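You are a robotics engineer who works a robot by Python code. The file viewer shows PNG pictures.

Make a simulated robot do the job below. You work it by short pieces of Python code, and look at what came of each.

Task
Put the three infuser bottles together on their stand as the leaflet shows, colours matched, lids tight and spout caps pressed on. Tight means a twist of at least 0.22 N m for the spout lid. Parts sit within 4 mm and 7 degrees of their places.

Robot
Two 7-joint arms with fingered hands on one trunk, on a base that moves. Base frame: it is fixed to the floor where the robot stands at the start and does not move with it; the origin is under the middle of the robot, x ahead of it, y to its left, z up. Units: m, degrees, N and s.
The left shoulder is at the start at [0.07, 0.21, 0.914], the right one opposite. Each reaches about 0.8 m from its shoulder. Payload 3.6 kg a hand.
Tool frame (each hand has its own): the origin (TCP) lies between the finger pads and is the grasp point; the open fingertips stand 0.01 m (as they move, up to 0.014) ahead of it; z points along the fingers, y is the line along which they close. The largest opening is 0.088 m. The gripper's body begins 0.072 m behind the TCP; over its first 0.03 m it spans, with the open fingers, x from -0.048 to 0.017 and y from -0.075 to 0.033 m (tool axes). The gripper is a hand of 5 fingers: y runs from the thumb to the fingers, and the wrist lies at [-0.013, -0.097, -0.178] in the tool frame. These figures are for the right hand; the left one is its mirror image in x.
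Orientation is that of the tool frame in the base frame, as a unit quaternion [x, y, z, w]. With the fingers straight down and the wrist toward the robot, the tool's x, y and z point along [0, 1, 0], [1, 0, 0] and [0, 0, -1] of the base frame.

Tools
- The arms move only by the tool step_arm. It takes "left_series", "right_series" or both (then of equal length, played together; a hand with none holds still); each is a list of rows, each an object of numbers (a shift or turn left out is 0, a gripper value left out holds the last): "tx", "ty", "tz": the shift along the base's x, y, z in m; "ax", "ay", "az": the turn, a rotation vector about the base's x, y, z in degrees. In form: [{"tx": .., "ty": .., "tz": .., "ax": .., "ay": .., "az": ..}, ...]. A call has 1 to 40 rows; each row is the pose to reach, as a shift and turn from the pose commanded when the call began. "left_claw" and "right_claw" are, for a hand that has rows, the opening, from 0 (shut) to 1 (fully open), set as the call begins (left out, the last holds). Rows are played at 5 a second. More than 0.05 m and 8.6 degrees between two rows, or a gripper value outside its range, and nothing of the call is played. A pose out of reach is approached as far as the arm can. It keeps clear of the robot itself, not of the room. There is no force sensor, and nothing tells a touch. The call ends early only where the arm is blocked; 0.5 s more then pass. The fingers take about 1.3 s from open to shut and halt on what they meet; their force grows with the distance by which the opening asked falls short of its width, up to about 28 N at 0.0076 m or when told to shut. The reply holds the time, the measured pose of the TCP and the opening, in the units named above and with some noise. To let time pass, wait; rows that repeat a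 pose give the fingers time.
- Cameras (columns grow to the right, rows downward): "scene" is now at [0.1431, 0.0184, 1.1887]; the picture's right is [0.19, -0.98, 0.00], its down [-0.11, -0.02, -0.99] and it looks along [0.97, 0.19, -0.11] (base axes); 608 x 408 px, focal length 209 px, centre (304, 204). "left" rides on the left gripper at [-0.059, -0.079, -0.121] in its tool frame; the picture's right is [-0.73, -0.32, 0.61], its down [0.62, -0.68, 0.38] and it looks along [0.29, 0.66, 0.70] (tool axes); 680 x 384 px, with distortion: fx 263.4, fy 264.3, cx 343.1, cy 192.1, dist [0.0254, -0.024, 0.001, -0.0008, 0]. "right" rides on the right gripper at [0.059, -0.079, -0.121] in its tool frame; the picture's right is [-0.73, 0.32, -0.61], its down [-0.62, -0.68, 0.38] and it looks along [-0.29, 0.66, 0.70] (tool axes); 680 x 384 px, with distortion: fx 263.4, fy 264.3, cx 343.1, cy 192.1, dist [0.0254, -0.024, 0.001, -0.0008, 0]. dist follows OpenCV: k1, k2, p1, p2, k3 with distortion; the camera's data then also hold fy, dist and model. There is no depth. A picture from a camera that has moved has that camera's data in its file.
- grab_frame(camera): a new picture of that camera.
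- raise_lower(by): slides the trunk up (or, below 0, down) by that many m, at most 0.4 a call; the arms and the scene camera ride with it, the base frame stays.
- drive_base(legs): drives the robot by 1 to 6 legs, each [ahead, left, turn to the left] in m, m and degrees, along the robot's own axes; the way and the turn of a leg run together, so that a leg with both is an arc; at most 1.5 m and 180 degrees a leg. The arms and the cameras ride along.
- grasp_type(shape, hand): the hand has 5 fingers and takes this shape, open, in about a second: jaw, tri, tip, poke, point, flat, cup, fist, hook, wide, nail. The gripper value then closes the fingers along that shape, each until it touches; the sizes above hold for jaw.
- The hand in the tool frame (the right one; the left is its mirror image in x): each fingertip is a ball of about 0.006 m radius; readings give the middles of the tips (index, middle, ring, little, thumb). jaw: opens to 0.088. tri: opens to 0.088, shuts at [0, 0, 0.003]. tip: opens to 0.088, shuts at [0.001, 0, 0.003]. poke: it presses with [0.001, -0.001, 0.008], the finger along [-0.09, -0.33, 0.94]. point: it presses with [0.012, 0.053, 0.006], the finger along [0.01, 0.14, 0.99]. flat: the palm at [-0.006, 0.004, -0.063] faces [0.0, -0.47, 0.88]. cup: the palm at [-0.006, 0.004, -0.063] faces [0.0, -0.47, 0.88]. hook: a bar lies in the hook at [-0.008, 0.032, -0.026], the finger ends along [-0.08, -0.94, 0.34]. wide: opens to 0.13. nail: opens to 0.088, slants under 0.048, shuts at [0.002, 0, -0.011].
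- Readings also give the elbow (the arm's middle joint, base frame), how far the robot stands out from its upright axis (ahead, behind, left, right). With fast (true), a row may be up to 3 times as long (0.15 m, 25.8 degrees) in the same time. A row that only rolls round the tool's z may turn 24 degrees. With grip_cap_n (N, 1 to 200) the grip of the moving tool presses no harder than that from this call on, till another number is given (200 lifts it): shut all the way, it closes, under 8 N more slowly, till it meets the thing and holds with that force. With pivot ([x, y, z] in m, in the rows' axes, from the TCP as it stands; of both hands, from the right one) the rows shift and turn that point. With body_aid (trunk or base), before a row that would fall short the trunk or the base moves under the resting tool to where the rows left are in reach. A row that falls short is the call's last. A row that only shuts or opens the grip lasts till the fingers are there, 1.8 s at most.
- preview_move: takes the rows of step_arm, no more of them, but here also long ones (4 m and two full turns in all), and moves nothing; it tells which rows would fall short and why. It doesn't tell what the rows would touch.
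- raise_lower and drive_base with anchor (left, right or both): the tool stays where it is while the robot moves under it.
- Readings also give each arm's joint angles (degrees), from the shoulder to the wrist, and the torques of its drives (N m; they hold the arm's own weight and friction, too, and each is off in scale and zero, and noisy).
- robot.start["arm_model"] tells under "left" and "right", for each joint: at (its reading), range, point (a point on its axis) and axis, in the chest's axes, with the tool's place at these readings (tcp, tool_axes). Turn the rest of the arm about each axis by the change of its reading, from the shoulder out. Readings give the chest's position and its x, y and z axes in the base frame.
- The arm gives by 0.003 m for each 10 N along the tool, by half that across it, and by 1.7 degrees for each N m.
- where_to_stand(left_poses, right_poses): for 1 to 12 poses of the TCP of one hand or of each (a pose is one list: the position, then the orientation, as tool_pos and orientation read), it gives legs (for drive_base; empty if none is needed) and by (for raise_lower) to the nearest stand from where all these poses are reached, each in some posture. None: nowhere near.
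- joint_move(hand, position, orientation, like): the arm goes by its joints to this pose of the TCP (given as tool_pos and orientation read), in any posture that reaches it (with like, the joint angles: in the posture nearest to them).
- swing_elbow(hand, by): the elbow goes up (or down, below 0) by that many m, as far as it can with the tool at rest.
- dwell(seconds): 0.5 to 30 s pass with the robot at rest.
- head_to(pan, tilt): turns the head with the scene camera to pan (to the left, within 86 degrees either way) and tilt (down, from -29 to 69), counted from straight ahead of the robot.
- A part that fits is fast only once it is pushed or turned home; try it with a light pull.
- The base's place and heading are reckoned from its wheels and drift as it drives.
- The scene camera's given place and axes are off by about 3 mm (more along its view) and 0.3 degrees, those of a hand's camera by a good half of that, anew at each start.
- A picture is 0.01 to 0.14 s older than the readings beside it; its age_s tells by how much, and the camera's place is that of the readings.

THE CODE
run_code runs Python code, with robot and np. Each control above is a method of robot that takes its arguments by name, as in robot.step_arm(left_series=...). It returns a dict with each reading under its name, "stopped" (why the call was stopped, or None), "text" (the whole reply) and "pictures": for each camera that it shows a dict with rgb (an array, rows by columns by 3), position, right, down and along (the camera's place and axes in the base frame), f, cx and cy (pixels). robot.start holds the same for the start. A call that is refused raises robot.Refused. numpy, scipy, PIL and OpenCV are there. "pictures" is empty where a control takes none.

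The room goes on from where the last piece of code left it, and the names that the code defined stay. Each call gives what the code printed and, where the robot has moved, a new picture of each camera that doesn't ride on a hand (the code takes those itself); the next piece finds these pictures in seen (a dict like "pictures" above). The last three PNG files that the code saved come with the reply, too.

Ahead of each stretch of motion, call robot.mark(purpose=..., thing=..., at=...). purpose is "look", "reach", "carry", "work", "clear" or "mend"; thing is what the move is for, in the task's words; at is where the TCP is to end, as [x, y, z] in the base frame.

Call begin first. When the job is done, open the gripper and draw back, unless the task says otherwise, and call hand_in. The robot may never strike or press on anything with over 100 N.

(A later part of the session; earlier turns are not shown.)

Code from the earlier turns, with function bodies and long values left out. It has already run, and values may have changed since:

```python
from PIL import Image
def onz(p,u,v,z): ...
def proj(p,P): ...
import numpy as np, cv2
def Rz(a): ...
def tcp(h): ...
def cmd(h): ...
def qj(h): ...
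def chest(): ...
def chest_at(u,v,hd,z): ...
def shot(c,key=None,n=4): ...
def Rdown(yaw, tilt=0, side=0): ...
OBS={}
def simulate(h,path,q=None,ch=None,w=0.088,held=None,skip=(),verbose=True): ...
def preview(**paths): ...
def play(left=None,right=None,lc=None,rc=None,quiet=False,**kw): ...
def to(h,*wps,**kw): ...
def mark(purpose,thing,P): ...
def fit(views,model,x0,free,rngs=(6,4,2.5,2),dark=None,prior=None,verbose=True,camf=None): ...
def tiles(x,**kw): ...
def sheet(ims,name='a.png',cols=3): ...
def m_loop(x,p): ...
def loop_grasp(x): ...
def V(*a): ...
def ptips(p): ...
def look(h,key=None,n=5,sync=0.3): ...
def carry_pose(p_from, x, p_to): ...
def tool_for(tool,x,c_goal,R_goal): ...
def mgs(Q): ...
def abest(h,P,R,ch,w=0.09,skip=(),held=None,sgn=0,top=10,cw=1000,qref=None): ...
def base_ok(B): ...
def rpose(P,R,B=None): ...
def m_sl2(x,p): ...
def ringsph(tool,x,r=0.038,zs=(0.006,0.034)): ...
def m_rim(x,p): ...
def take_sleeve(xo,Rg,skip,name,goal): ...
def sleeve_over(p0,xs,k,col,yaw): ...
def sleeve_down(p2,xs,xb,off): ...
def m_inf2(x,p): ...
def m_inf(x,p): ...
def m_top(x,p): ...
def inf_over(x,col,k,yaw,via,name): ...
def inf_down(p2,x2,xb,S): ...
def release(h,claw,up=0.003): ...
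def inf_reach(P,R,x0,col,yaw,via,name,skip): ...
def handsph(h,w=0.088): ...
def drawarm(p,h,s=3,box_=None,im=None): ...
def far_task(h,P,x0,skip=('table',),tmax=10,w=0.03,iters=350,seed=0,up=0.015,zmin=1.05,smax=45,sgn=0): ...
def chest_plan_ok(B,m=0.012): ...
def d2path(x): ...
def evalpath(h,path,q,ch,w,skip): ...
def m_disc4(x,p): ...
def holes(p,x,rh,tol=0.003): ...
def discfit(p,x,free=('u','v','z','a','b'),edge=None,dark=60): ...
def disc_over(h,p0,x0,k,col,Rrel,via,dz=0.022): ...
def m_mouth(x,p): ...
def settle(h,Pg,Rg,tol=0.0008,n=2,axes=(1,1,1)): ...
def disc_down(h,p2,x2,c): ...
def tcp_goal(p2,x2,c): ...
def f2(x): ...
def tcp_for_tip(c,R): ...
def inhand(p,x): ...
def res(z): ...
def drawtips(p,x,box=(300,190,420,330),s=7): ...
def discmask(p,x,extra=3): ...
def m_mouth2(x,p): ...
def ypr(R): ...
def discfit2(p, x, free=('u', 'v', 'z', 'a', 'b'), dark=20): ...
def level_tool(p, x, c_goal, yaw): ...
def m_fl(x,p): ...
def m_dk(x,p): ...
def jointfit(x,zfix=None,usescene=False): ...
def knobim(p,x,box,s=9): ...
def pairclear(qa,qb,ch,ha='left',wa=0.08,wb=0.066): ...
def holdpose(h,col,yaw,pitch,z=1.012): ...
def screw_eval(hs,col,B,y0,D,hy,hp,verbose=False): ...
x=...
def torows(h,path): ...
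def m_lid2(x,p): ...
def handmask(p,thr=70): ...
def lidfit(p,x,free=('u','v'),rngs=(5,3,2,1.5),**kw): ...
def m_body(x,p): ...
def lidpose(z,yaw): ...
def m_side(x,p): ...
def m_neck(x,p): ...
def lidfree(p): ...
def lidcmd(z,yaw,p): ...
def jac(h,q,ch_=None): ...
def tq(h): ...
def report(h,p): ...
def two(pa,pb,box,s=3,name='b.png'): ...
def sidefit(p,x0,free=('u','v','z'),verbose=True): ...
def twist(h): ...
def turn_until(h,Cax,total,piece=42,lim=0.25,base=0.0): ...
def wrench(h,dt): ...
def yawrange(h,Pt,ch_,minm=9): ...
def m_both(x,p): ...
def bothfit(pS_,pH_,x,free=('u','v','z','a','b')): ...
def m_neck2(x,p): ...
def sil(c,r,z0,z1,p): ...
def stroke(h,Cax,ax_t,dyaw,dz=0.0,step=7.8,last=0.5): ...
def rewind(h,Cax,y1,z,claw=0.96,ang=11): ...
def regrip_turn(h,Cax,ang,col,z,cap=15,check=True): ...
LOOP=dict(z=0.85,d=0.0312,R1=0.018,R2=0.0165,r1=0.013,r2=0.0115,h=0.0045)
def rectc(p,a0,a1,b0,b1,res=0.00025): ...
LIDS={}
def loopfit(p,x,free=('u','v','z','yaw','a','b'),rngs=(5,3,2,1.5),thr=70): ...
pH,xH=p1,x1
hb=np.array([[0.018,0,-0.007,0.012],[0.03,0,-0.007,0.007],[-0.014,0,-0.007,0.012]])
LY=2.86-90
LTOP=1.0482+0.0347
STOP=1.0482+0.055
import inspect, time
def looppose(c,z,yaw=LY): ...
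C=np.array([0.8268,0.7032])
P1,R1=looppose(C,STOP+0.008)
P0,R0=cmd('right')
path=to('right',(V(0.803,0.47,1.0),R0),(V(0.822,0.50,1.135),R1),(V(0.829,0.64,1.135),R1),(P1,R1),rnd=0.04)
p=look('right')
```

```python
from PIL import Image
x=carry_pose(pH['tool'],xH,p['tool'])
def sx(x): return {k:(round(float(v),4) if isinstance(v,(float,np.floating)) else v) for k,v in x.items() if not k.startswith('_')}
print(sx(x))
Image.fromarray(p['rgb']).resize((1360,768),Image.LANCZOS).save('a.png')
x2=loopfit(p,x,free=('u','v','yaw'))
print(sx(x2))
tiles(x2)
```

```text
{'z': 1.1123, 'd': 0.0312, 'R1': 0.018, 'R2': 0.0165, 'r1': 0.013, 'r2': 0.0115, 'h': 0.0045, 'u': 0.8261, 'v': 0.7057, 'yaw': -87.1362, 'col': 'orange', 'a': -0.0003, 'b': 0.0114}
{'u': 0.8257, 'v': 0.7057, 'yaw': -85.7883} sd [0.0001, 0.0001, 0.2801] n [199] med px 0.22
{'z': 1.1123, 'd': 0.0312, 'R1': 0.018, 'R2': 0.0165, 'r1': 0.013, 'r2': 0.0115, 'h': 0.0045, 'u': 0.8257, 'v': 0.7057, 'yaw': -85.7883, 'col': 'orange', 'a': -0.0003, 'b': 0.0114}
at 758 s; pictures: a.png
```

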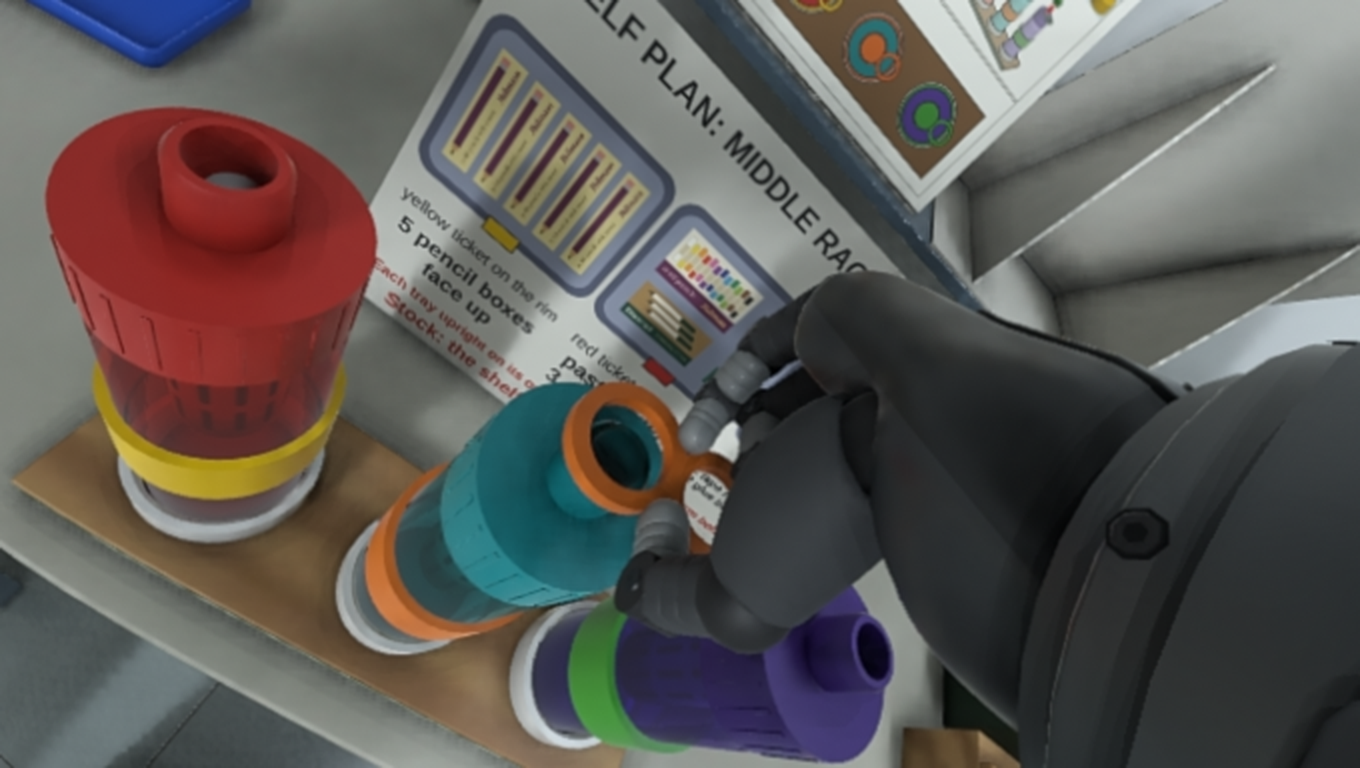

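```python
print({k:v for k,v in sx(LIDS['teal']).items()})
xl=lidfit(p,dict(sx(LIDS['teal'])),free=('u','v'))
xl3=lidfit(p,dict(sx(xl)),free=('u','v','z'))
xr=lidfit(p,dict(sx(LIDS['red'])),free=('u','v'))
xp=lidfit(p,dict(sx(LIDS['purple'])),free=('u','v'))
x3=loopfit(p,x2,free=('u','v','z','yaw','a','b'))
ims=[]
for xx in (xl,x2):
    t=tiles(xx,size=600); ims+= t if isinstance(t,list) else [t]
sheet(ims,cols=2)
```

```text
{'r': 0.0331, 'h': 0.0347, 'rs': 0.011, 'H': 0.055, 'ri': 0.0087, 'u': 0.8262, 'v': 0.7026, 'z': 1.0482, 'col': 'teal'}
{'u': 0.8276, 'v': 0.7031} sd [0.0, 0.0] n [323] med px 0.29
{'u': 0.8273, 'v': 0.7031, 'z': 1.049} sd [0.0001, 0.0, 0.0002] n [333] med px 0.30
{'u': 0.8237, 'v': 0.8197} sd [0.0, 0.0] n [591] med px 0.18
{'u': 0.8345, 'v': 0.588} sd [0.0001, 0.0001] n [204] med px 0.14
{'u': 0.8258, 'v': 0.7056, 'z': 1.1119, 'yaw': -85.4628, 'a': 0.1447, 'b': 0.5611} sd [0.0003, 0.0001, 0.0004, 0.4123, 0.5489, 0.5427] n [195] med px 0.23
at 758 s; pictures: a.png
```

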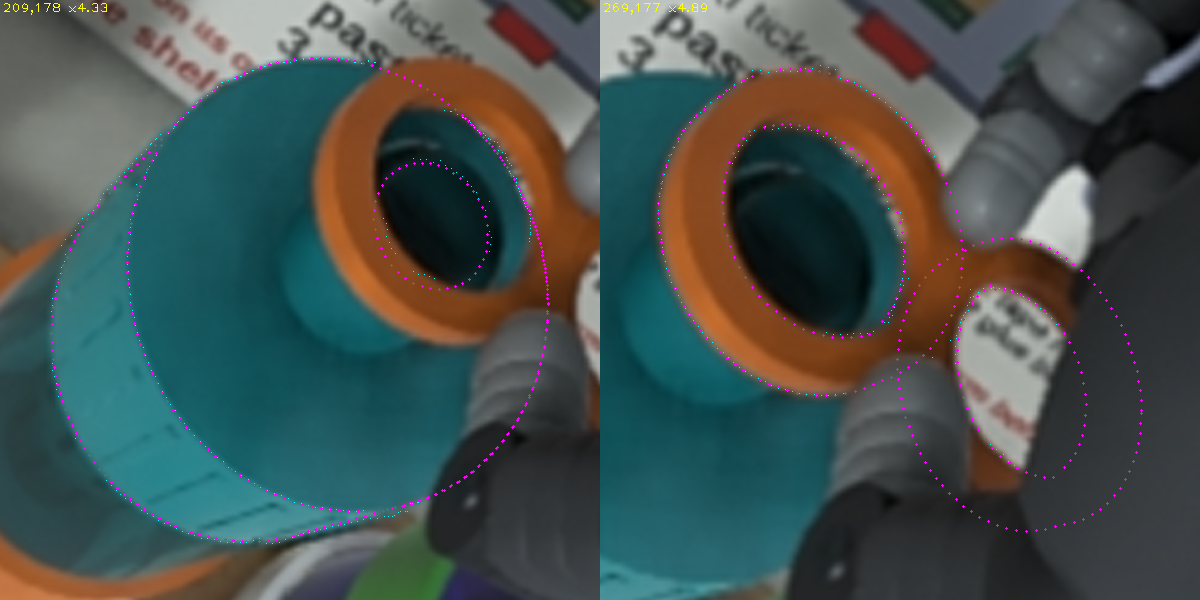

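```python
pH,xH=p,dict(sx(x2)); xH['yaw']=-85.7
C=np.array([0.8275,0.7031])
P1,R1=looppose(C,STOP+0.002)
r=play(right=to('right',(P1+V(0,0,0.003),R1),(P1,R1),n=2))
p=look('right')
x=carry_pose(pH['tool'],xH,p['tool']); print(sx(x))
xl=lidfit(p,dict(sx(xl)),free=('u','v'))
x2=loopfit(p,x,free=('u','v','yaw'))
tq0=tq('right')
ims=[]
for xx in (xl,x2):
    t=tiles(xx,size=600); ims+= t if isinstance(t,list) else [t]
sheet(ims,cols=2)
```

```text
right at [0.8293 0.6847 1.0999] err mm [-0.4 -0.2 -0.6] deg [-0.1  0.1 -0.1] w 0.0172 q [99.0, -0.0, -119.0, 106.0, 52.0, -72.0, 118.0]
{'z': 1.105, 'd': 0.0312, 'R1': 0.018, 'R2': 0.0165, 'r1': 0.013, 'r2': 0.0115, 'h': 0.0045, 'u': 0.8285, 'v': 0.7039, 'yaw': -87.2741, 'col': 'orange', 'a': -0.1714, 'b': 0.0195}
{'u': 0.8289, 'v': 0.7024} sd [0.0, 0.0] n [261] med px 0.23
{'u': 0.8284, 'v': 0.7039, 'yaw': -87.5194} sd [0.0001, 0.0001, 0.3626] n [176] med px 0.29
at 759 s; pictures: scene, a.png
```

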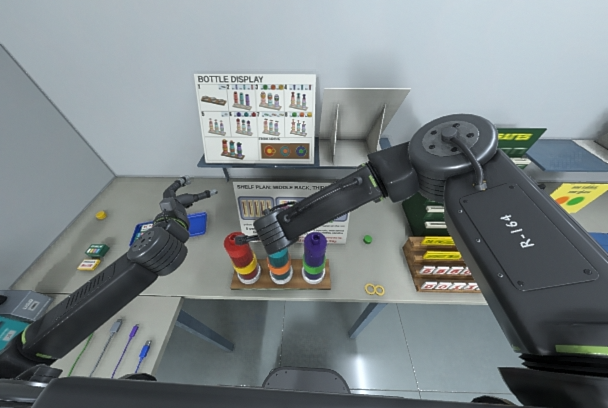

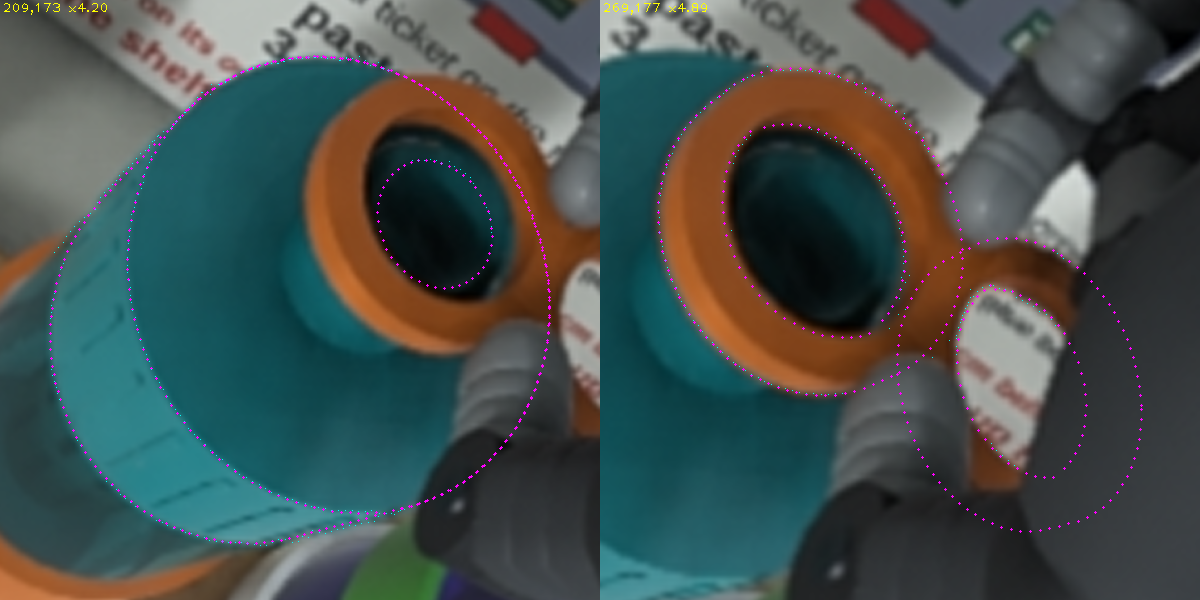

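```python
Pc,Rc=cmd('right')
dz=(LTOP+0.0015)-1.105
d=V(0.0004,-0.0013,0)
path=[(Pc+d+V(0,0,-0.0005),Rc),(Pc+d+V(0,0,-0.005),Rc),(Pc+d+V(0,0,-0.012),Rc),(Pc+d+V(0,0,-0.018),Rc),(Pc+d+V(0,0,dz),Rc)]
r=play(right=path)
print(tq('right')-tq0)
p=look('right')
x=carry_pose(pH['tool'],xH,p['tool']); print(sx(x))
xl=lidfit(p,dict(sx(xl)),free=('u','v'))
x2=loopfit(p,x,free=('u','v','yaw'))
ims=[]
for xx in (xl,x2):
    t=tiles(xx,size=600); ims+= t if isinstance(t,list) else [t]
sheet(ims,cols=2)
```

```text
right at [0.8278 0.6829 1.0786] err mm [-2.6 -0.9 -1.2] deg [-0.   0.1 -0. ] w 0.0175 q [96.0, -0.0, -121.0, 104.0, 49.0, -71.0, 119.0]
[-0.7   0.94 -1.14 -0.04  0.05  0.16 -0.09]
{'z': 1.0851, 'd': 0.0312, 'R1': 0.018, 'R2': 0.0165, 'r1': 0.013, 'r2': 0.0115, 'h': 0.0045, 'u': 0.8269, 'v': 0.7012, 'yaw': -87.2446, 'col': 'orange', 'a': -0.0768, 'b': 0.1071}
{'u': 0.8287, 'v': 0.7017} sd [0.0, 0.0] n [320] med px 0.24
{'u': 0.8281, 'v': 0.7013, 'yaw': -90.1072} sd [0.0001, 0.0001, 0.4158] n [138] med px 0.21
at 760 s; pictures: scene, a.png
```

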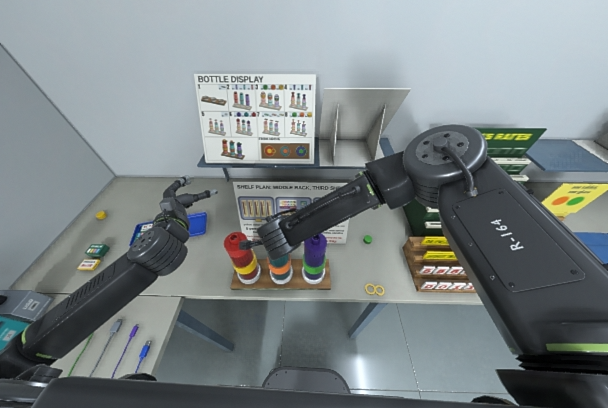

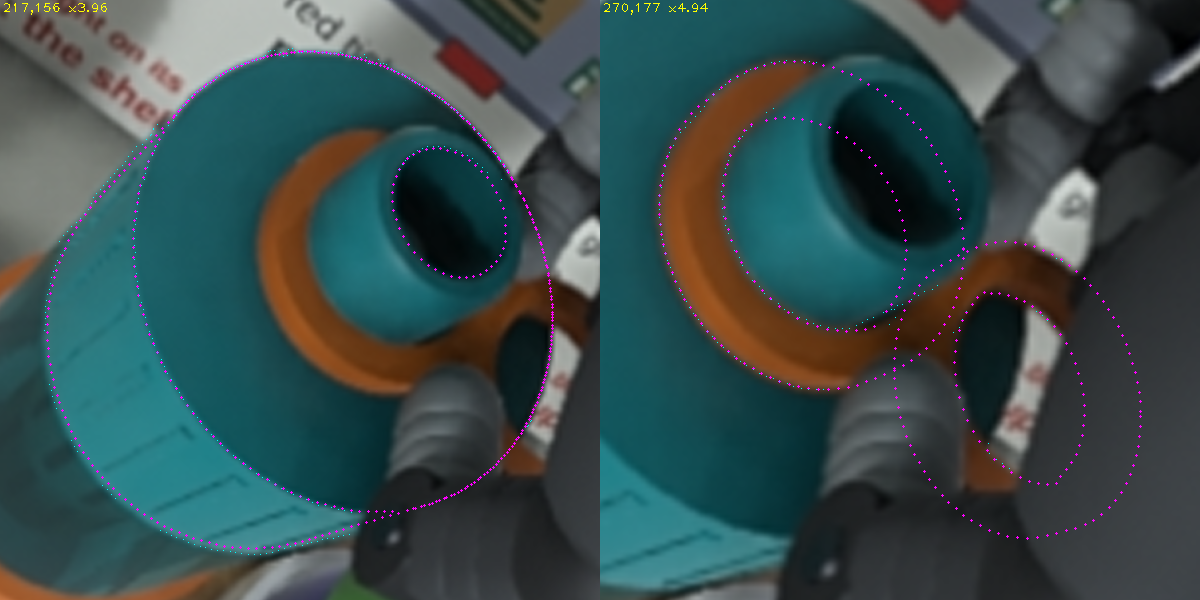

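```python
Pc,Rc=cmd('right')
r=play(right=[(Pc+V(0.0018,0.0004,0),Rz(1.2)@Rc)])
print(ptips(look('right',n=1)))
p=look('right')
x=carry_pose(pH['tool'],xH,p['tool']); print(sx(x))
x2=loopfit(p,x,free=('u','v','yaw'))
xl=lidfit(p,dict(sx(xl)),free=('u','v'))
ims=[]
for xx in (xl,x2):
    t=tiles(xx,size=600); ims+= t if isinstance(t,list) else [t]
sheet(ims,cols=2)
```

```text
right at [0.8316 0.683  1.0784] err mm [-0.2 -1.  -1.6] deg [-0.1  0.2 -0.2] w 0.0175 q [96.0, 0.0, -121.0, 104.0, 49.0, -70.0, 118.0]
[[0.84561341 0.68457247 1.0881237 ]
 [0.83022293 0.67395483 1.12741274]
 [0.82944657 0.6605233  1.13281655]
 [0.82921106 0.65054438 1.13667215]
 [0.81510102 0.68386045 1.09039023]]
{'z': 1.0838, 'd': 0.0312, 'R1': 0.018, 'R2': 0.0165, 'r1': 0.013, 'r2': 0.0115, 'h': 0.0045, 'u': 0.8299, 'v': 0.7009, 'yaw': -86.1459, 'col': 'orange', 'a': -0.1213, 'b': 0.1561}
{'u': 0.8313, 'v': 0.701, 'yaw': -90.3081} sd [0.0001, 0.0001, 0.7329] n [137] med px 0.17
{'u': 0.8304, 'v': 0.7016} sd [0.0, 0.0001] n [349] med px 0.31
at 761 s; pictures: scene, a.png
```

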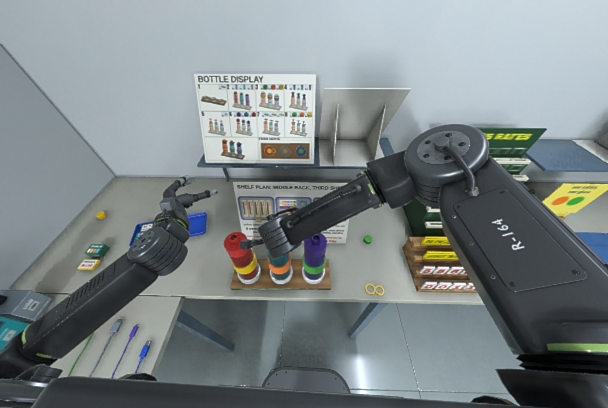

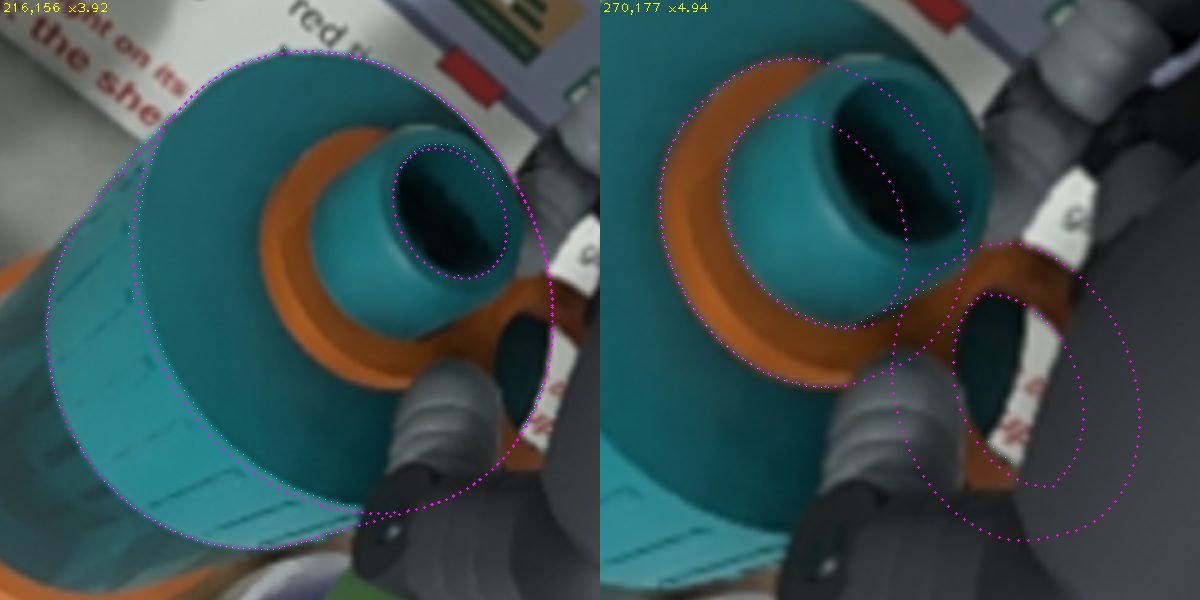

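```python
xr=lidfit(p,dict(sx(LIDS['red'])),free=('u','v'))
xp=lidfit(p,dict(sx(LIDS['purple'])),free=('u','v'))
print(tq('right')-tq0, tcp('right')[0], p['tool'][0], cmd('right')[0])
Image.fromarray(p['rgb']).resize((1360,768),Image.LANCZOS).save('a.png')
```

```text
{'u': 0.823, 'v': 0.8181} sd [0.0, 0.0] n [536] med px 0.43
{'u': 0.8347, 'v': 0.589} sd [0.0001, 0.0001] n [115] med px 0.17
[ 0.86  0.96 -0.28  0.74 -0.03  0.1  -0.05] [0.83164546 0.68301818 1.0784    ] [0.83242552 0.68276109 1.07904069] [0.83214488 0.68336249 1.0795003 ]
at 761 s; pictures: a.png
```

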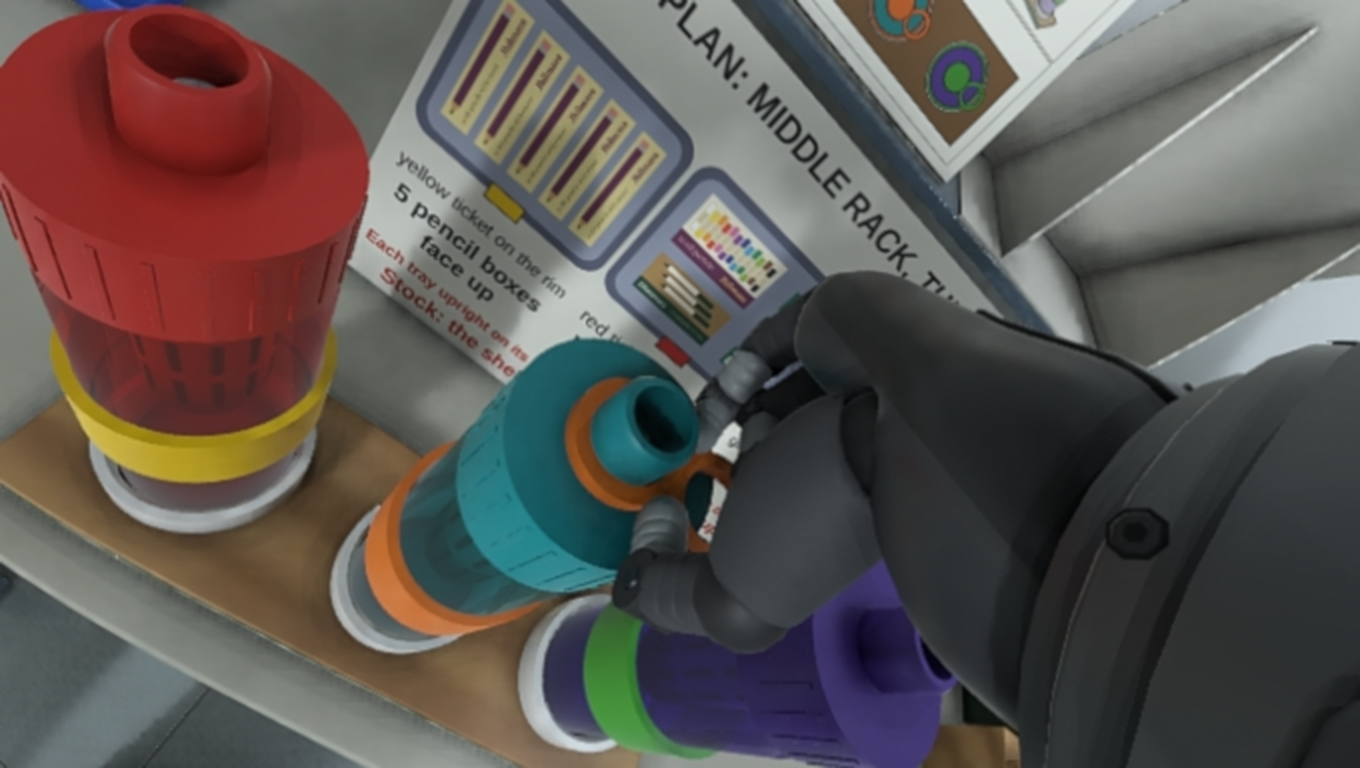

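```python
Pc,Rc=cmd('right')
r=play(right=[(Pc+V(-0.0008,0.001,0.0025),Rc)])
p=look('right')
print(ptips(p)[[0,4]])
x=carry_pose(pH['tool'],xH,p['tool']); print(sx(x))
x2=loopfit(p,x,free=('u','v','yaw'))
xl=lidfit(p,dict(sx(xl)),free=('u','v'))
xr=lidfit(p,dict(sx(LIDS['red'])),free=('u','v'))
ims=[]
for xx in (xl,x2):
    t=tiles(xx,size=600); ims+= t if isinstance(t,list) else [t]
sheet(ims,cols=2)
```

```text
right at [0.8307 0.6841 1.0822] err mm [-0.6 -0.3  0.2] deg [ 0.1  0.2 -0.2] w 0.0175 q [96.0, -0.0, -121.0, 104.0, 49.0, -70.0, 118.0]
[[0.84357798 0.68620564 1.09068795]
 [0.81306464 0.68551894 1.09294947]]
{'z': 1.0863, 'd': 0.0312, 'R1': 0.018, 'R2': 0.0165, 'r1': 0.013, 'r2': 0.0115, 'h': 0.0045, 'u': 0.8278, 'v': 0.7026, 'yaw': -86.1894, 'col': 'orange', 'a': -0.1718, 'b': 0.1455}
{'u': 0.8291, 'v': 0.7026, 'yaw': -90.8009} sd [0.0001, 0.0001, 0.6156] n [143] med px 0.19
{'u': 0.8282, 'v': 0.7026} sd [0.0, 0.0] n [340] med px 0.30
{'u': 0.8222, 'v': 0.8187} sd [0.0, 0.0] n [568] med px 0.40
at 762 s; pictures: scene, a.png
```

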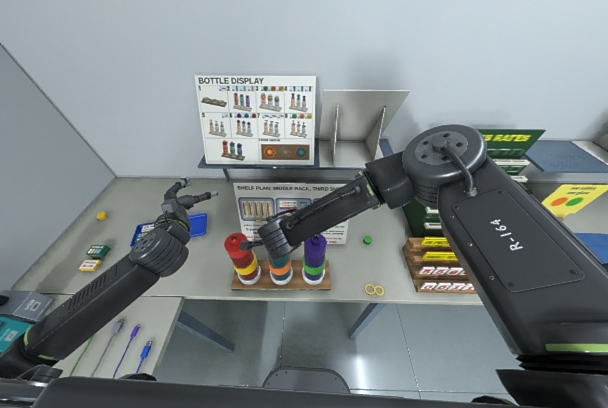

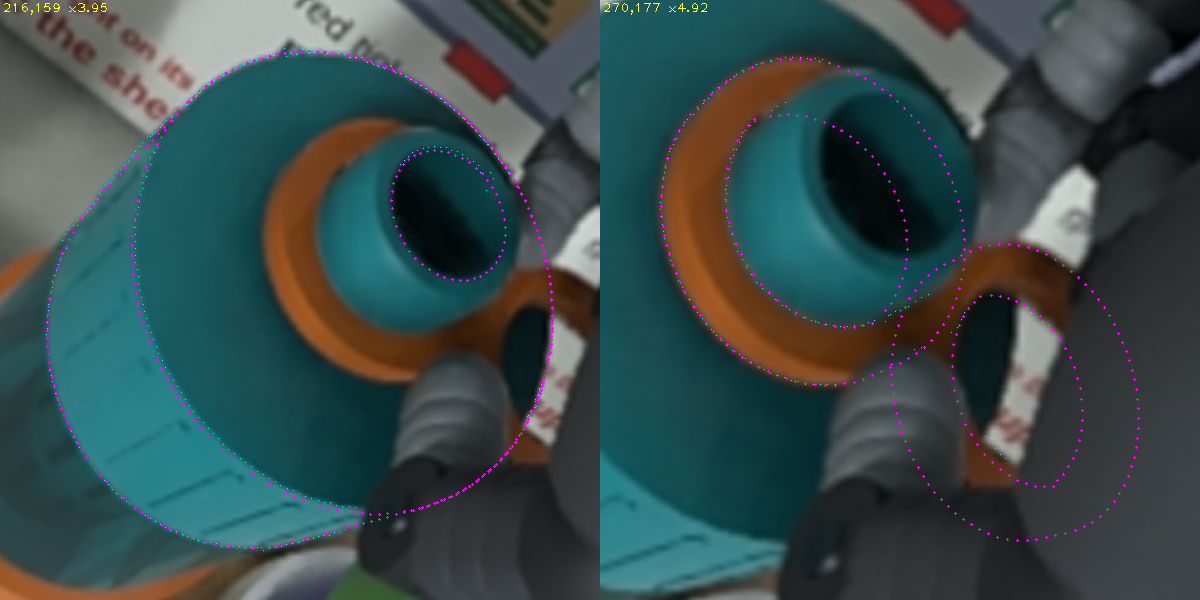

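```python
Pc,Rc=cmd('right')
cc=V(0.8291,0.7026,Pc[2]); M=Rz(3.3)
Pn=cc+M@(Pc-cc)+V(-0.0012,0,-0.0005)
r=play(right=[(Pn,M@Rc)])
p=look('right')
x2=loopfit(p,carry_pose(pH['tool'],xH,p['tool']),free=('u','v','yaw'))
xl=lidfit(p,dict(sx(xl)),free=('u','v'))
xr=lidfit(p,dict(sx(LIDS['red'])),free=('u','v'))
print(ptips(p)[[0,4]])
```

```text
right at [0.8314 0.6829 1.0807] err mm [ 0.5 -1.6 -0.7] deg [-0.2  0.1  0. ] w 0.0175 q [96.0, 0.0, -122.0, 105.0, 48.0, -68.0, 116.0]
{'u': 0.8291, 'v': 0.7017, 'yaw': -86.049} sd [0.0001, 0.0001, 0.3355] n [140] med px 0.19
{'u': 0.8294, 'v': 0.7016} sd [0.0, 0.0] n [331] med px 0.20
{'u': 0.8242, 'v': 0.8187} sd [0.0, 0.0] n [588] med px 0.18
[[0.84448197 0.68614435 1.09082495]
 [0.81407153 0.68363316 1.09318055]]
at 762 s; pictures: scene
```

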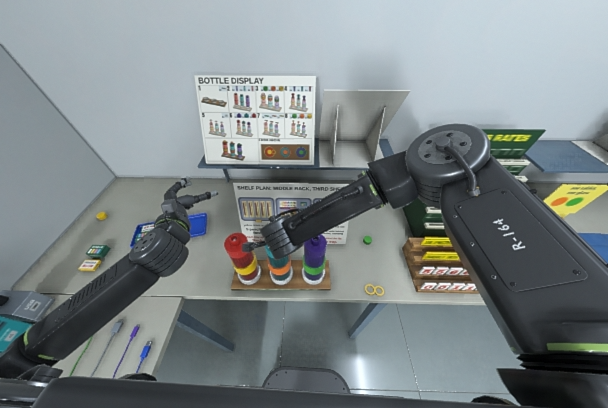

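```python
Pc,Rc=cmd('right')
mark('clear','orange loop',Pc+V(0,-0.01,0.05))
r=play(right=[(Pc,Rc)],rc=0.36)
p=look('right')
print(ptips(p)[[0,4]])
x0=dict(sx(x2)); x0.update(z=LTOP,a=0,b=0)
x2=loopfit(p,x0,free=('u','v','yaw'))
xl=lidfit(p,dict(sx(xl)),free=('u','v'))
ims=[]
for xx in (xl,x2):
    t=tiles(xx,size=600); ims+= t if isinstance(t,list) else [t]
sheet(ims,cols=2)
```

```text
right at [0.8315 0.683  1.0808] err mm [ 0.4 -1.2 -0.7] deg [-0.1  0.   0.3] w 0.0316 q [96.0, 0.0, -122.0, 105.0, 48.0, -68.0, 116.0]
[[0.85366477 0.68741798 1.09175391]
 [0.8086534  0.68229079 1.09265894]]
{'u': 0.8289, 'v': 0.7019, 'yaw': -83.1006} sd [0.0001, 0.0001, 0.2745] n [186] med px 0.41
{'u': 0.8283, 'v': 0.702} sd [0.0, 0.0] n [362] med px 0.20
at 764 s; pictures: scene, a.png
```

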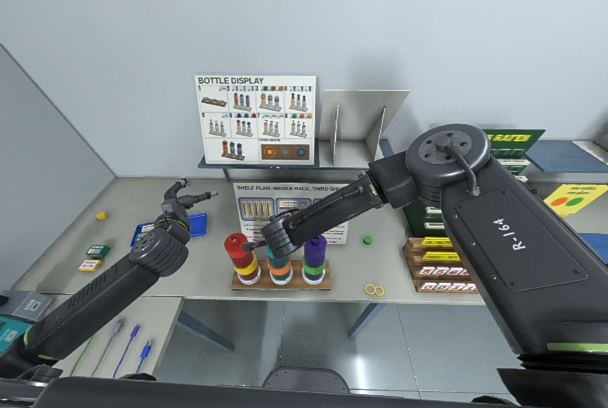

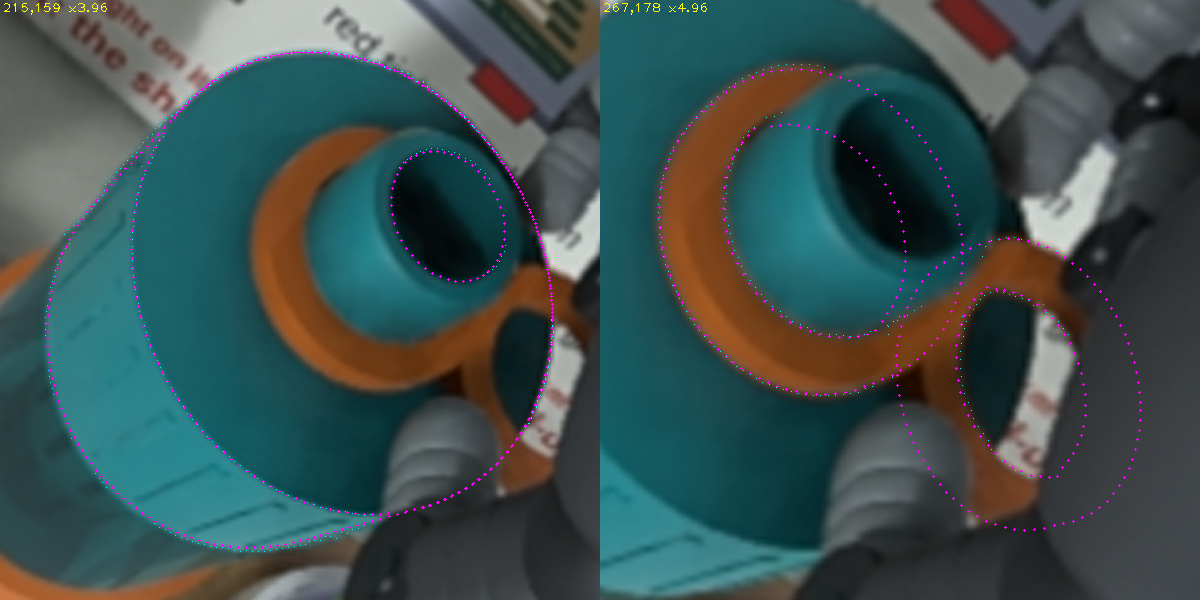

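```python
OBS_loop_note='orange on teal'
xy=dict(LOOP); xy.update(u=0.791,v=0.3878,yaw=-95.3,col='yellow',a=0,b=0)
g=loop_grasp(xy); print(g)
Rg=Rdown(xy['yaw']+90)
Pg=V(g[0],g[1],0.8445) if not isinstance(g,tuple) else None
print(Pg)
ps=shot('scene',n=6)
xs=fit([ps],m_loop,xy,('u','v','yaw'))
t=tiles(xs,size=500); sheet(t,cols=1)
Pr,Rr=looppose(np.array([0.8228,0.8185]),LTOP+0.003)
for B in [(0.38,0.6,0),(0.38,0.65,0),(0.35,0.72,0),(0.38,0.6,10),(0.38,0.6,20),(0.38,0.68,0),(0.38,0.72,0)]:
    ch=chest_at(B[0],B[1],B[2],1.39)
    print(B,[ (r[1],r[3]) for r in [abest('right',Pr+V(0,0,dz),Rr,ch,w=0.02,skip=('rspout','rbot'),top=3) for dz in (0,0.035)] if r])
```

```text
[0.78944817 0.37107183 0.85      ]
[0.78944817 0.37107183 0.8445    ]
{'u': 0.7932, 'v': 0.3837, 'yaw': -97.0098} sd [0.0015, 0.0009, 4.2533] n [71] med px 0.43
(0.38, 0.6, 0) [(9, [91, -19, -116, 79, 57, -72, 111]), (8, [99, -20, -116, 82, 64, -70, 112])]
(0.38, 0.65, 0) [(14, [99, -14, -122, 92, 58, -67, 119]), (13, [107, -15, -123, 94, 65, -64, 119])]
(0.35, 0.72, 0) [(18, [104, -4, -129, 100, 55, -60, 121]), (20, [109, -3, -127, 102, 60, -60, 119])]
(0.38, 0.6, 10) [(14, [102, -14, -127, 89, 65, -66, 124]), (15, [107, -13, -125, 92, 69, -66, 123])]
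(0.38, 0.6, 20) [(14, [107, -5, -133, 99, 65, -65, 134]), (16, [112, -4, -131, 102, 70, -65, 132])]
(0.38, 0.68, 0) [(16, [104, -12, -127, 98, 59, -63, 124]), (17, [110, -11, -125, 100, 64, -62, 122])]
(0.38, 0.72, 0) [(17, [104, -5, -128, 105, 54, -64, 125]), (18, [113, -6, -129, 108, 61, -60, 126])]
at 764 s; pictures: a.png
```

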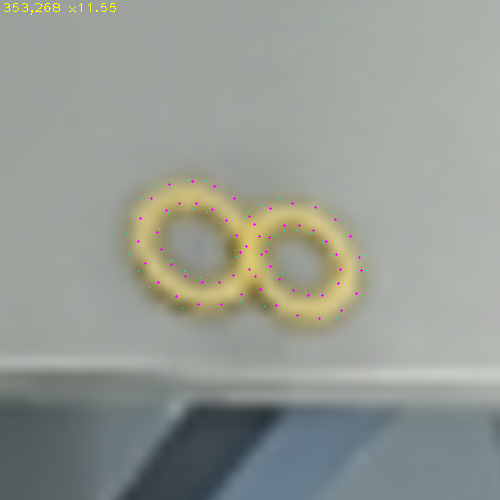

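```python
pl=look('left')
Image.fromarray(pl['rgb']).resize((1360,768),Image.LANCZOS).save('a.png')
print(proj(pl,tcp('right')[0]), pl['position'],pl['along'])
Image.fromarray(p['rgb'][120:330,260:560]).resize((1200,840),Image.LANCZOS).save('b.png')
T=p['tool']; print(np.round((ptips(p)-T[0])@T[1],4))
```

```text
[[ 327.14011106 -203.20914321]] [0.76254716 0.86468726 1.31629493] [ 0.83673122  0.33457834 -0.43351841]
[[ 0.0014  0.0224 -0.0098]
 [-0.0077 -0.0027 -0.0397]
 [-0.0209 -0.0042 -0.0479]
 [-0.0312 -0.007  -0.0537]
 [ 0.0012 -0.0229 -0.0108]]
at 764 s; pictures: a.png, b.png
```

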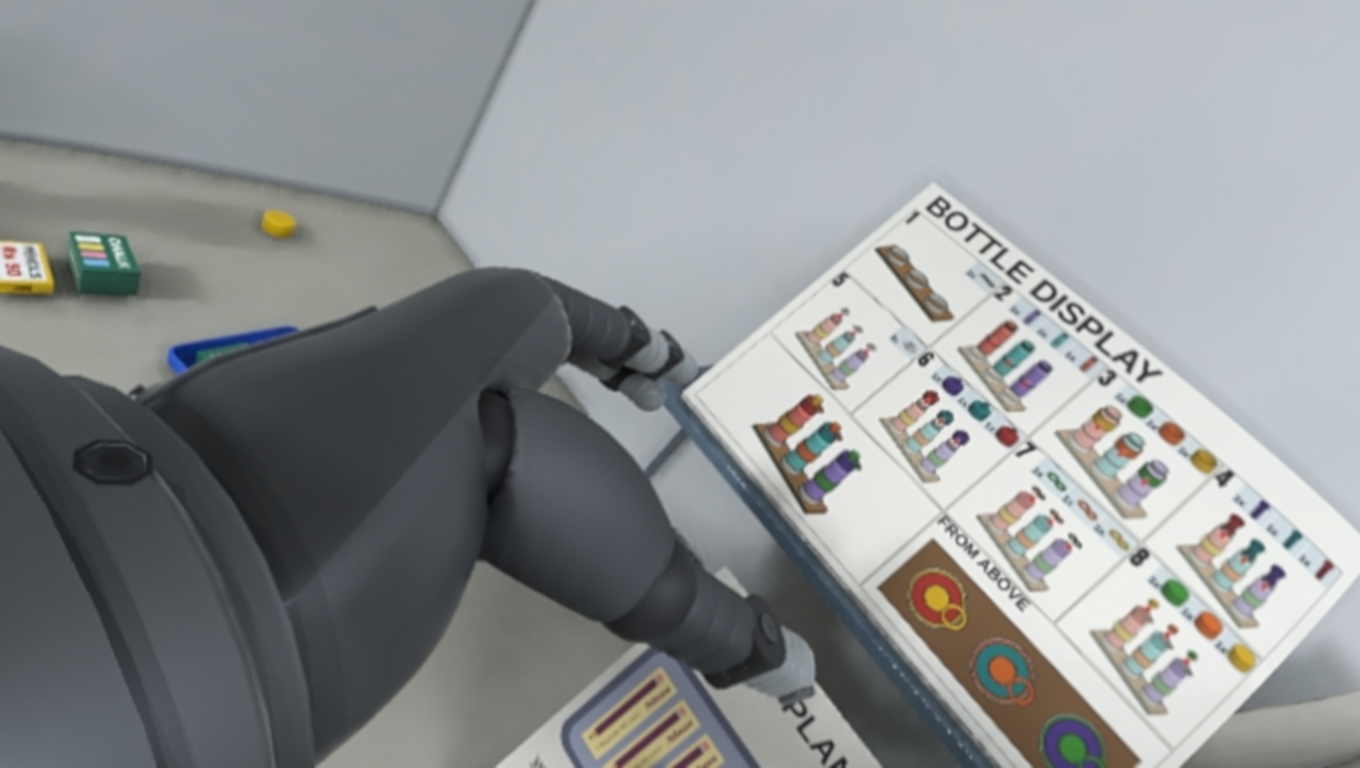

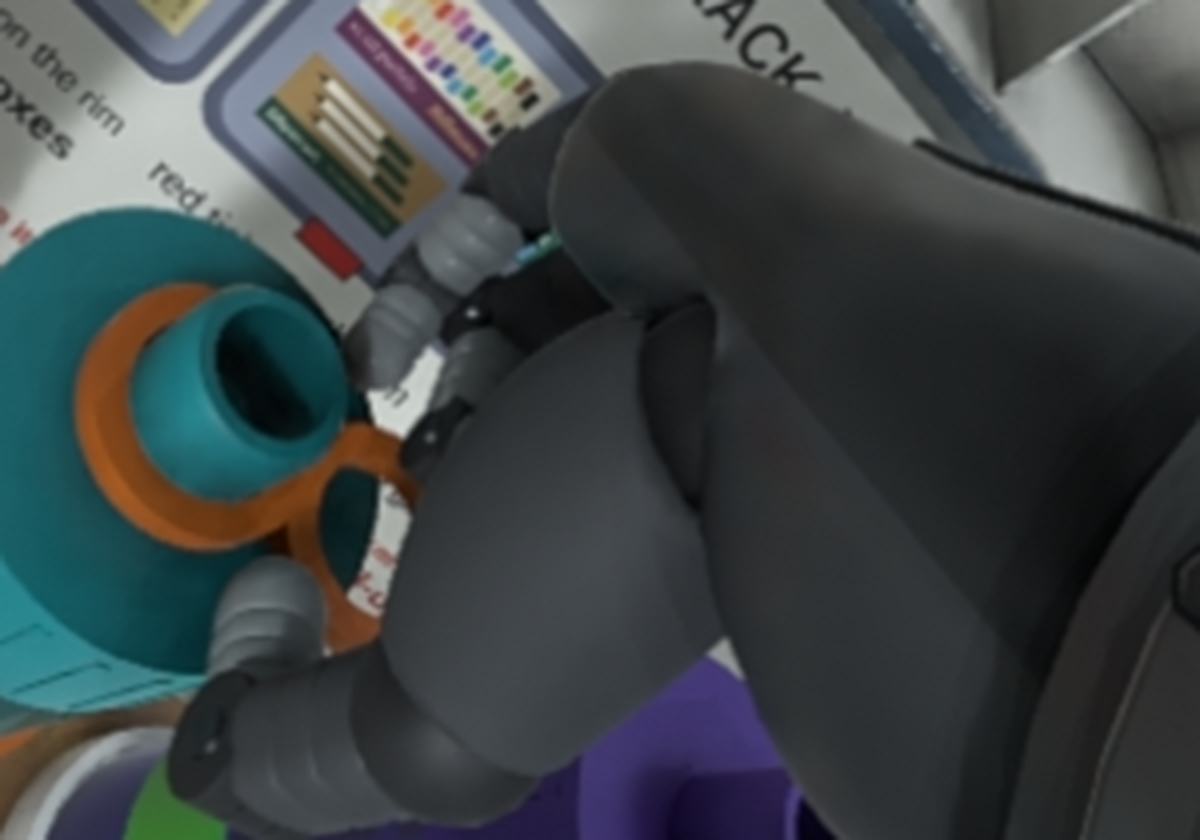

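```python
def ontoolx(p,u,v,x0):
    T=p['tool']; A=onz(p,u,v,0.0); A=np.array(A).ravel(); o=p['position']; d=A-o
    ot=(o-T[0])@T[1]; dt=d@T[1]; s=(x0-ot[0])/dt[0]; return ot+s*dt
for nm,(cu,cv) in dict(PIP=(470,315),DIP=(430,437),idx=(400,340)).items():
    print(nm,[np.round(ontoolx(p,260+cu/4-0.5,120+cv/4-0.5,x0),4) for x0 in (-0.004,-0.002,0.001)])
xg=dict(LOOP); xg.update(u=1.2637,v=0.404,yaw=169.5,col='green',a=0,b=0)
gG=loop_grasp(xg); print(gG)
print({k:OBS[k] for k in ['shelf','post1','post2','rates','rates2','rates3','digits','digits2','board','foot','gcap','ocap','easel','wall']})
```

```text
PIP [array([-0.004 ,  0.0287, -0.023 ]), array([-0.002 ,  0.0252, -0.0262]), array([ 0.001 ,  0.02  , -0.0309])]
DIP [array([-0.004 ,  0.005 , -0.0234]), array([-0.002 ,  0.0023, -0.0266]), array([ 0.001 , -0.0018, -0.0313])]
idx [array([-0.004 ,  0.0322, -0.0054]), array([-0.002 ,  0.0286, -0.0091]), array([ 0.001 ,  0.0232, -0.0147])]
[1.24718132 0.40706156 0.85      ]
{'shelf': ('b', array([1.253, 0.661, 1.097]), array([0.1  , 0.392, 0.008]), array([[ 0.99955986, -0.02966624,  0.        ],
       [ 0.02966624,  0.99955986,  0.        ],
       [ 0.        ,  0.        ,  1.        ]])), 'post1': ('b', array([1.335, 1.045, 0.97 ]), array([0.012, 0.012, 0.12 ]), array([[ 0.99955986, -0.02966624,  0.        ],
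       [ 0.02966624,  0.99955986,  0.        ],
       [ 0.        ,  0.        ,  1.        ]])), 'post2': ('b', array([1.352, 0.28 , 0.97 ]), array([0.012, 0.012, 0.12 ]), array([[ 0.99955986, -0.02966624,  0.        ],
       [ 0.02966624,  0.99955986,  0.        ],
       [ 0.        ,  0.        ,  1.        ]])), 'rates': ('b', array([ 1.14254718, -0.055     ,  1.01042733]), array([0.16 , 0.225, 0.08 ]), array([[ 0.69465837,  0.        , -0.7193398 ],
       [ 0.        ,  1.        ,  0.        ],
       [ 0.7193398 ,  0.        ,  0.69465837]])), 'rates2': ('b', array([ 1.24 , -0.055,  1.05 ]), array([0.05 , 0.225, 0.2  ]), array([[ 0.99955986, -0.02966624,  0.        ],
       [ 0.02966624,  0.99955986,  0.        ],
       [ 0.        ,  0.        ,  1.        ]])), 'rates3': ('b', array([ 1.1  , -0.055,  0.91 ]), array([0.11 , 0.225, 0.06 ]), array([[ 0.99955986, -0.02966624,  0.        ],
       [ 0.02966624,  0.99955986,  0.        ],
       [ 0.        ,  0.        ,  1.        ]])), 'digits': ('b', array([ 0.94 , -0.1  ,  0.885]), array([0.05 , 0.327, 0.045]), array([[ 0.99955986, -0.02966624,  0.        ],
       [ 0.02966624,  0.99955986,  0.        ],
       [ 0.        ,  0.        ,  1.        ]])), 'digits2': ('b', array([ 0.845, -0.1  ,  0.875]), array([0.05 , 0.325, 0.03 ]), array([[ 0.99955986, -0.02966624,  0.        ],
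       [ 0.02966624,  0.99955986,  0.        ],
       [ 0.        ,  0.        ,  1.        ]])), 'board': ('b', array([1.00988085, 0.66923753, 0.98313891]), array([0.21354798, 0.13819506, 0.003     ]), array([[ 0.02698111, -0.30799154,  0.95100643],
       [-0.99963113, -0.01126402,  0.02471269],
       [ 0.00310086, -0.95132241, -0.30818185]])), 'foot': ('b', array([1.03 , 0.67 , 0.852]), array([0.058, 0.212, 0.002]), array([[ 0.99955986, -0.02966624,  0.        ],
       [ 0.02966624,  0.99955986,  0.        ],
       [ 0.        ,  0.        ,  1.        ]])), 'gcap': ('c', array([0.992, 0.365]), 0.017, 0.85, 0.869), 'ocap': ('c', array([1.14536061, 0.55219096]), 0.016, 0.85, 0.868), 'easel': ('b', array([1.26, 0.46, 1.23]), array([0.1 , 0.15, 0.13]), array([[ 0.99955986, -0.02966624,  0.        ],
       [ 0.02966624,  0.99955986,  0.        ],
       [ 0.        ,  0.        ,  1.        ]])), 'wall': ('b', array([1.45, 0.66, 1.2 ]), array([0.1, 2. , 1. ]), array([[ 0.99955986, -0.02966624,  0.        ],
       [ 0.02966624,  0.99955986,  0.        ],
       [ 0.        ,  0.        ,  1.        ]]))}
at 764 s; pictures: none, as the robot has not moved
```

```python
import itertools
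def ev(h,P,R,B,z,w=0.035,skip=('table',),sgn=0):
    r=abest(h,P,R,chest_at(B[0],B[1],B[2],z),w=w,skip=skip,top=4,sgn=sgn)
    return r
t0=time.time()
res=[]
for B in [(u,v,hd) for u in (0.5,0.56) for v in (0.4,0.5,0.6,0.68) for hd in (0,20,40)]:
    if not base_ok(B): continue
    best=None
    for z in (1.05,1.1,1.15,1.2):
        r=ev('right',V(gG[0],gG[1],0.8445),Rdown(79.5),B,z)
        if r and (best is None or r[0]>best[0][0]): best=(r,z)
    print(B,best)
print(time.time()-t0)
```

```text
Traceback (most recent call last):
  File "code260", line 8, in <module>
    if not base_ok(B): continue
           ~~~~~~~^^^
TypeError: chest_at() missing 1 required positional argument: 'z'
at 764 s; pictures: none, as the robot has not moved
```

```python
print(base_ok((0.5,0.5,0,1.1)),base_ok((0.6,0.5,0,1.1)),base_ok((0.56,0.5,40,1.1)),base_ok((0.38,0.9,0,1.39)))
t0=time.time()
for B in [(u,v,hd) for u in (0.5,0.56) for v in (0.4,0.5,0.6,0.68) for hd in (0,20,40)]:
    best=None
    for z in (1.05,1.1,1.15,1.2):
        r=ev('right',V(gG[0],gG[1],0.8445),Rdown(79.5),B,z)
        if r and (best is None or r[0]>best[0][0]): best=(r,z)
    print(B,base_ok(B+(1.1,)),best)
print(time.time()-t0)
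```

```text
True False False False
(0.5, 0.4, 0) True ((-99, None, None, None), 1.05)
(0.5, 0.4, 20) False ((-99, None, None, None), 1.05)
(0.5, 0.4, 40) False ((np.float64(10.9), 11, (0.015, 'shelf', 'fore'), [45, 45, -21, 41, 80, -70, -69]), 1.2)
(0.5, 0.5, 0) True ((-99, None, None, None), 1.05)
(0.5, 0.5, 20) True ((-99, None, None, None), 1.05)
(0.5, 0.5, 40) True ((np.float64(11.4), 11, (0.014, 'shelf', 'fore'), [58, 71, -57, 52, 114, -70, -68]), 1.1)
(0.5, 0.6, 0) True ((-99, None, None, None), 1.05)
(0.5, 0.6, 20) True ((-99, None, None, None), 1.05)
(0.5, 0.6, 40) True ((np.float64(5.3), 5, (0.007, 'shelf', 'fore'), [68, 75, -75, 37, -51, 76, 94]), 1.1)
(0.5, 0.68, 0) True ((-99, None, None, None), 1.05)
(0.5, 0.68, 20) True ((-99, None, None, None), 1.05)
(0.5, 0.68, 40) True ((-99, None, None, None), 1.05)
(0.56, 0.4, 0) False ((-99, None, None, None), 1.05)
(0.56, 0.4, 20) False ((np.float64(9.0), 12, (0.009, 'rates', 'elbow'), [54, 24, -35, 43, 73, -69, -63]), 1.2)
(0.56, 0.4, 40) False ((np.float64(-23.0), 22, (-0.023, 'shelf', 'fore'), [-44, 119, 14, 81, -23, 40, 114]), 1.05)
(0.56, 0.5, 0) False ((-99, None, None, None), 1.05)
(0.56, 0.5, 20) False ((np.float64(11.0), 11, (0.014, 'shelf', 'fore'), [52, 37, -40, 47, 87, -70, -69]), 1.2)
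(0.56, 0.5, 40) False ((np.float64(11.3), 11, (0.015, 'rates', 'elbow'), [11, 58, -1, 68, 90, -70, -64]), 1.2)
(0.56, 0.6, 0) True ((-99, None, None, None), 1.05)
(0.56, 0.6, 20) False ((np.float64(10.8), 11, (0.012, 'shelf', 'fore'), [90, 59, -96, 55, -52, 70, 109]), 1.05)
(0.56, 0.6, 40) False ((np.float64(10.7), 11, (0.012, 'shelf', 'fore'), [-20, 81, 18, 68, -62, 70, 108]), 1.1)
(0.56, 0.68, 0) True ((-99, None, None, None), 1.05)
(0.56, 0.68, 20) False ((np.float64(5.1), 5, (0.006, 'shelf', 'fore'), [98, 59, -115, 42, 144, -76, -87]), 1.05)
(0.56, 0.68, 40) False ((np.float64(3.9), 4, (0.005, 'shelf', 'fore'), [-7, 76, 6, 48, 118, -77, -90]), 1.15)
0.7419593334197998
at 764 s; pictures: none, as the robot has not moved
```

```python
print(np.round(Rdown(80,0,10),2))
rng=np.random.default_rng(0)
def search(fun,x0,sd,iters=300,seed=0):
    rng=np.random.default_rng(seed); x=np.array(x0,float); s=fun(x); sd=np.array(sd,float)
    for i in range(iters):
        y=x+sd*rng.normal(size=len(x))*rng.choice([1,0.4,0.15]); t=fun(y)
        if t>s: x,s=y,t
    return x,s
def fG(x,show=False):
    u,v,hd,z,side=x
    if not base_ok((u+0.008,v,hd,z)) or abs(side)>12: return -200
    r=ev('right',V(gG[0],gG[1],0.8445),Rdown(79.5,0,side),(u,v,hd),z)
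    if show: print(np.round(x,3),r)
    return r[0]-0.05*abs(hd)-0.2*abs(side)
for s0 in (10,-10):
  for x0 in [(0.5,0.5,40,1.15,s0),(0.52,0.5,20,1.2,s0)]:
    x,s=search(fG,x0,(0.02,0.04,8,0.04,4),250); fG(x,True)
def fY(x,show=False,sgn=-1):
    u,v,hd,z,yaw,tilt=x
    if not base_ok((u+0.005,v+0.005,hd,z)) or abs(tilt)>15: return -200
    r=ev('left',V(1.065,1.5584,0.862),Rdown(yaw,tilt,0),(u,v,hd),z,w=0.06,skip=('table','ycap','ltable'),sgn=sgn)
    if show: print(np.round(x,3),r)
    return r[0]-0.4*abs(tilt)
for sgn in (-1,1):
  for yaw in (0,40,80):
    x,s=search(lambda x:fY(x,sgn=sgn),(0.55,0.79,-8,1.15,yaw,0),(0.02,0.02,8,0.04,15,3),250); fY(x,True,sgn)
```

```text
[[-0.97  0.17 -0.17]
 [ 0.17  0.98  0.03]
 [ 0.17  0.   -0.98]]
[  0.476   0.505  45.233   1.091 -11.433] (np.float64(18.0), 22, (0.018, 'shelf', 'wrist'), [29, 80, -30, 61, 112, -59, -71])
[  0.549   0.603  22.73    1.175 -11.414] (np.float64(18.0), 18, (0.018, 'shelf', 'wrist'), [42, 57, -38, 59, 97, -63, -77])
[  0.526   0.538  25.203   1.207 -11.087] (np.float64(18.0), 18, (0.018, 'shelf', 'wrist'), [43, 46, -31, 51, 86, -63, -77])
[  0.53    0.517  22.344   1.19  -11.441] (np.float64(18.0), 19, (0.018, 'shelf', 'wrist'), [47, 43, -37, 54, 84, -62, -72])
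[ 0.55  0.79 -8.    1.15  0.    0.  ] (-99, None, None, None)
[ 0.601  0.798 -3.781  1.174 63.91   8.277] (np.float64(35.0), 35, (0.048, 'lwall', 'curl'), [20, 71, -18, 47, 41, -45, 49])
[ 0.55  0.79 -8.    1.15 80.    0.  ] (-99, None, None, None)
[ 0.55  0.79 -8.    1.15  0.    0.  ] (-99, None, None, None)
[ 0.574  0.808 -9.954  1.162 63.025  6.987] (np.float64(33.7), 34, (0.047, 'lwall', 'curl'), [37, 83, -61, 46, -115, 36, -124])
[ 0.55  0.79 -8.    1.15 80.    0.  ] (-99, None, None, None)
at 764 s; pictures: none, as the robot has not moved
```

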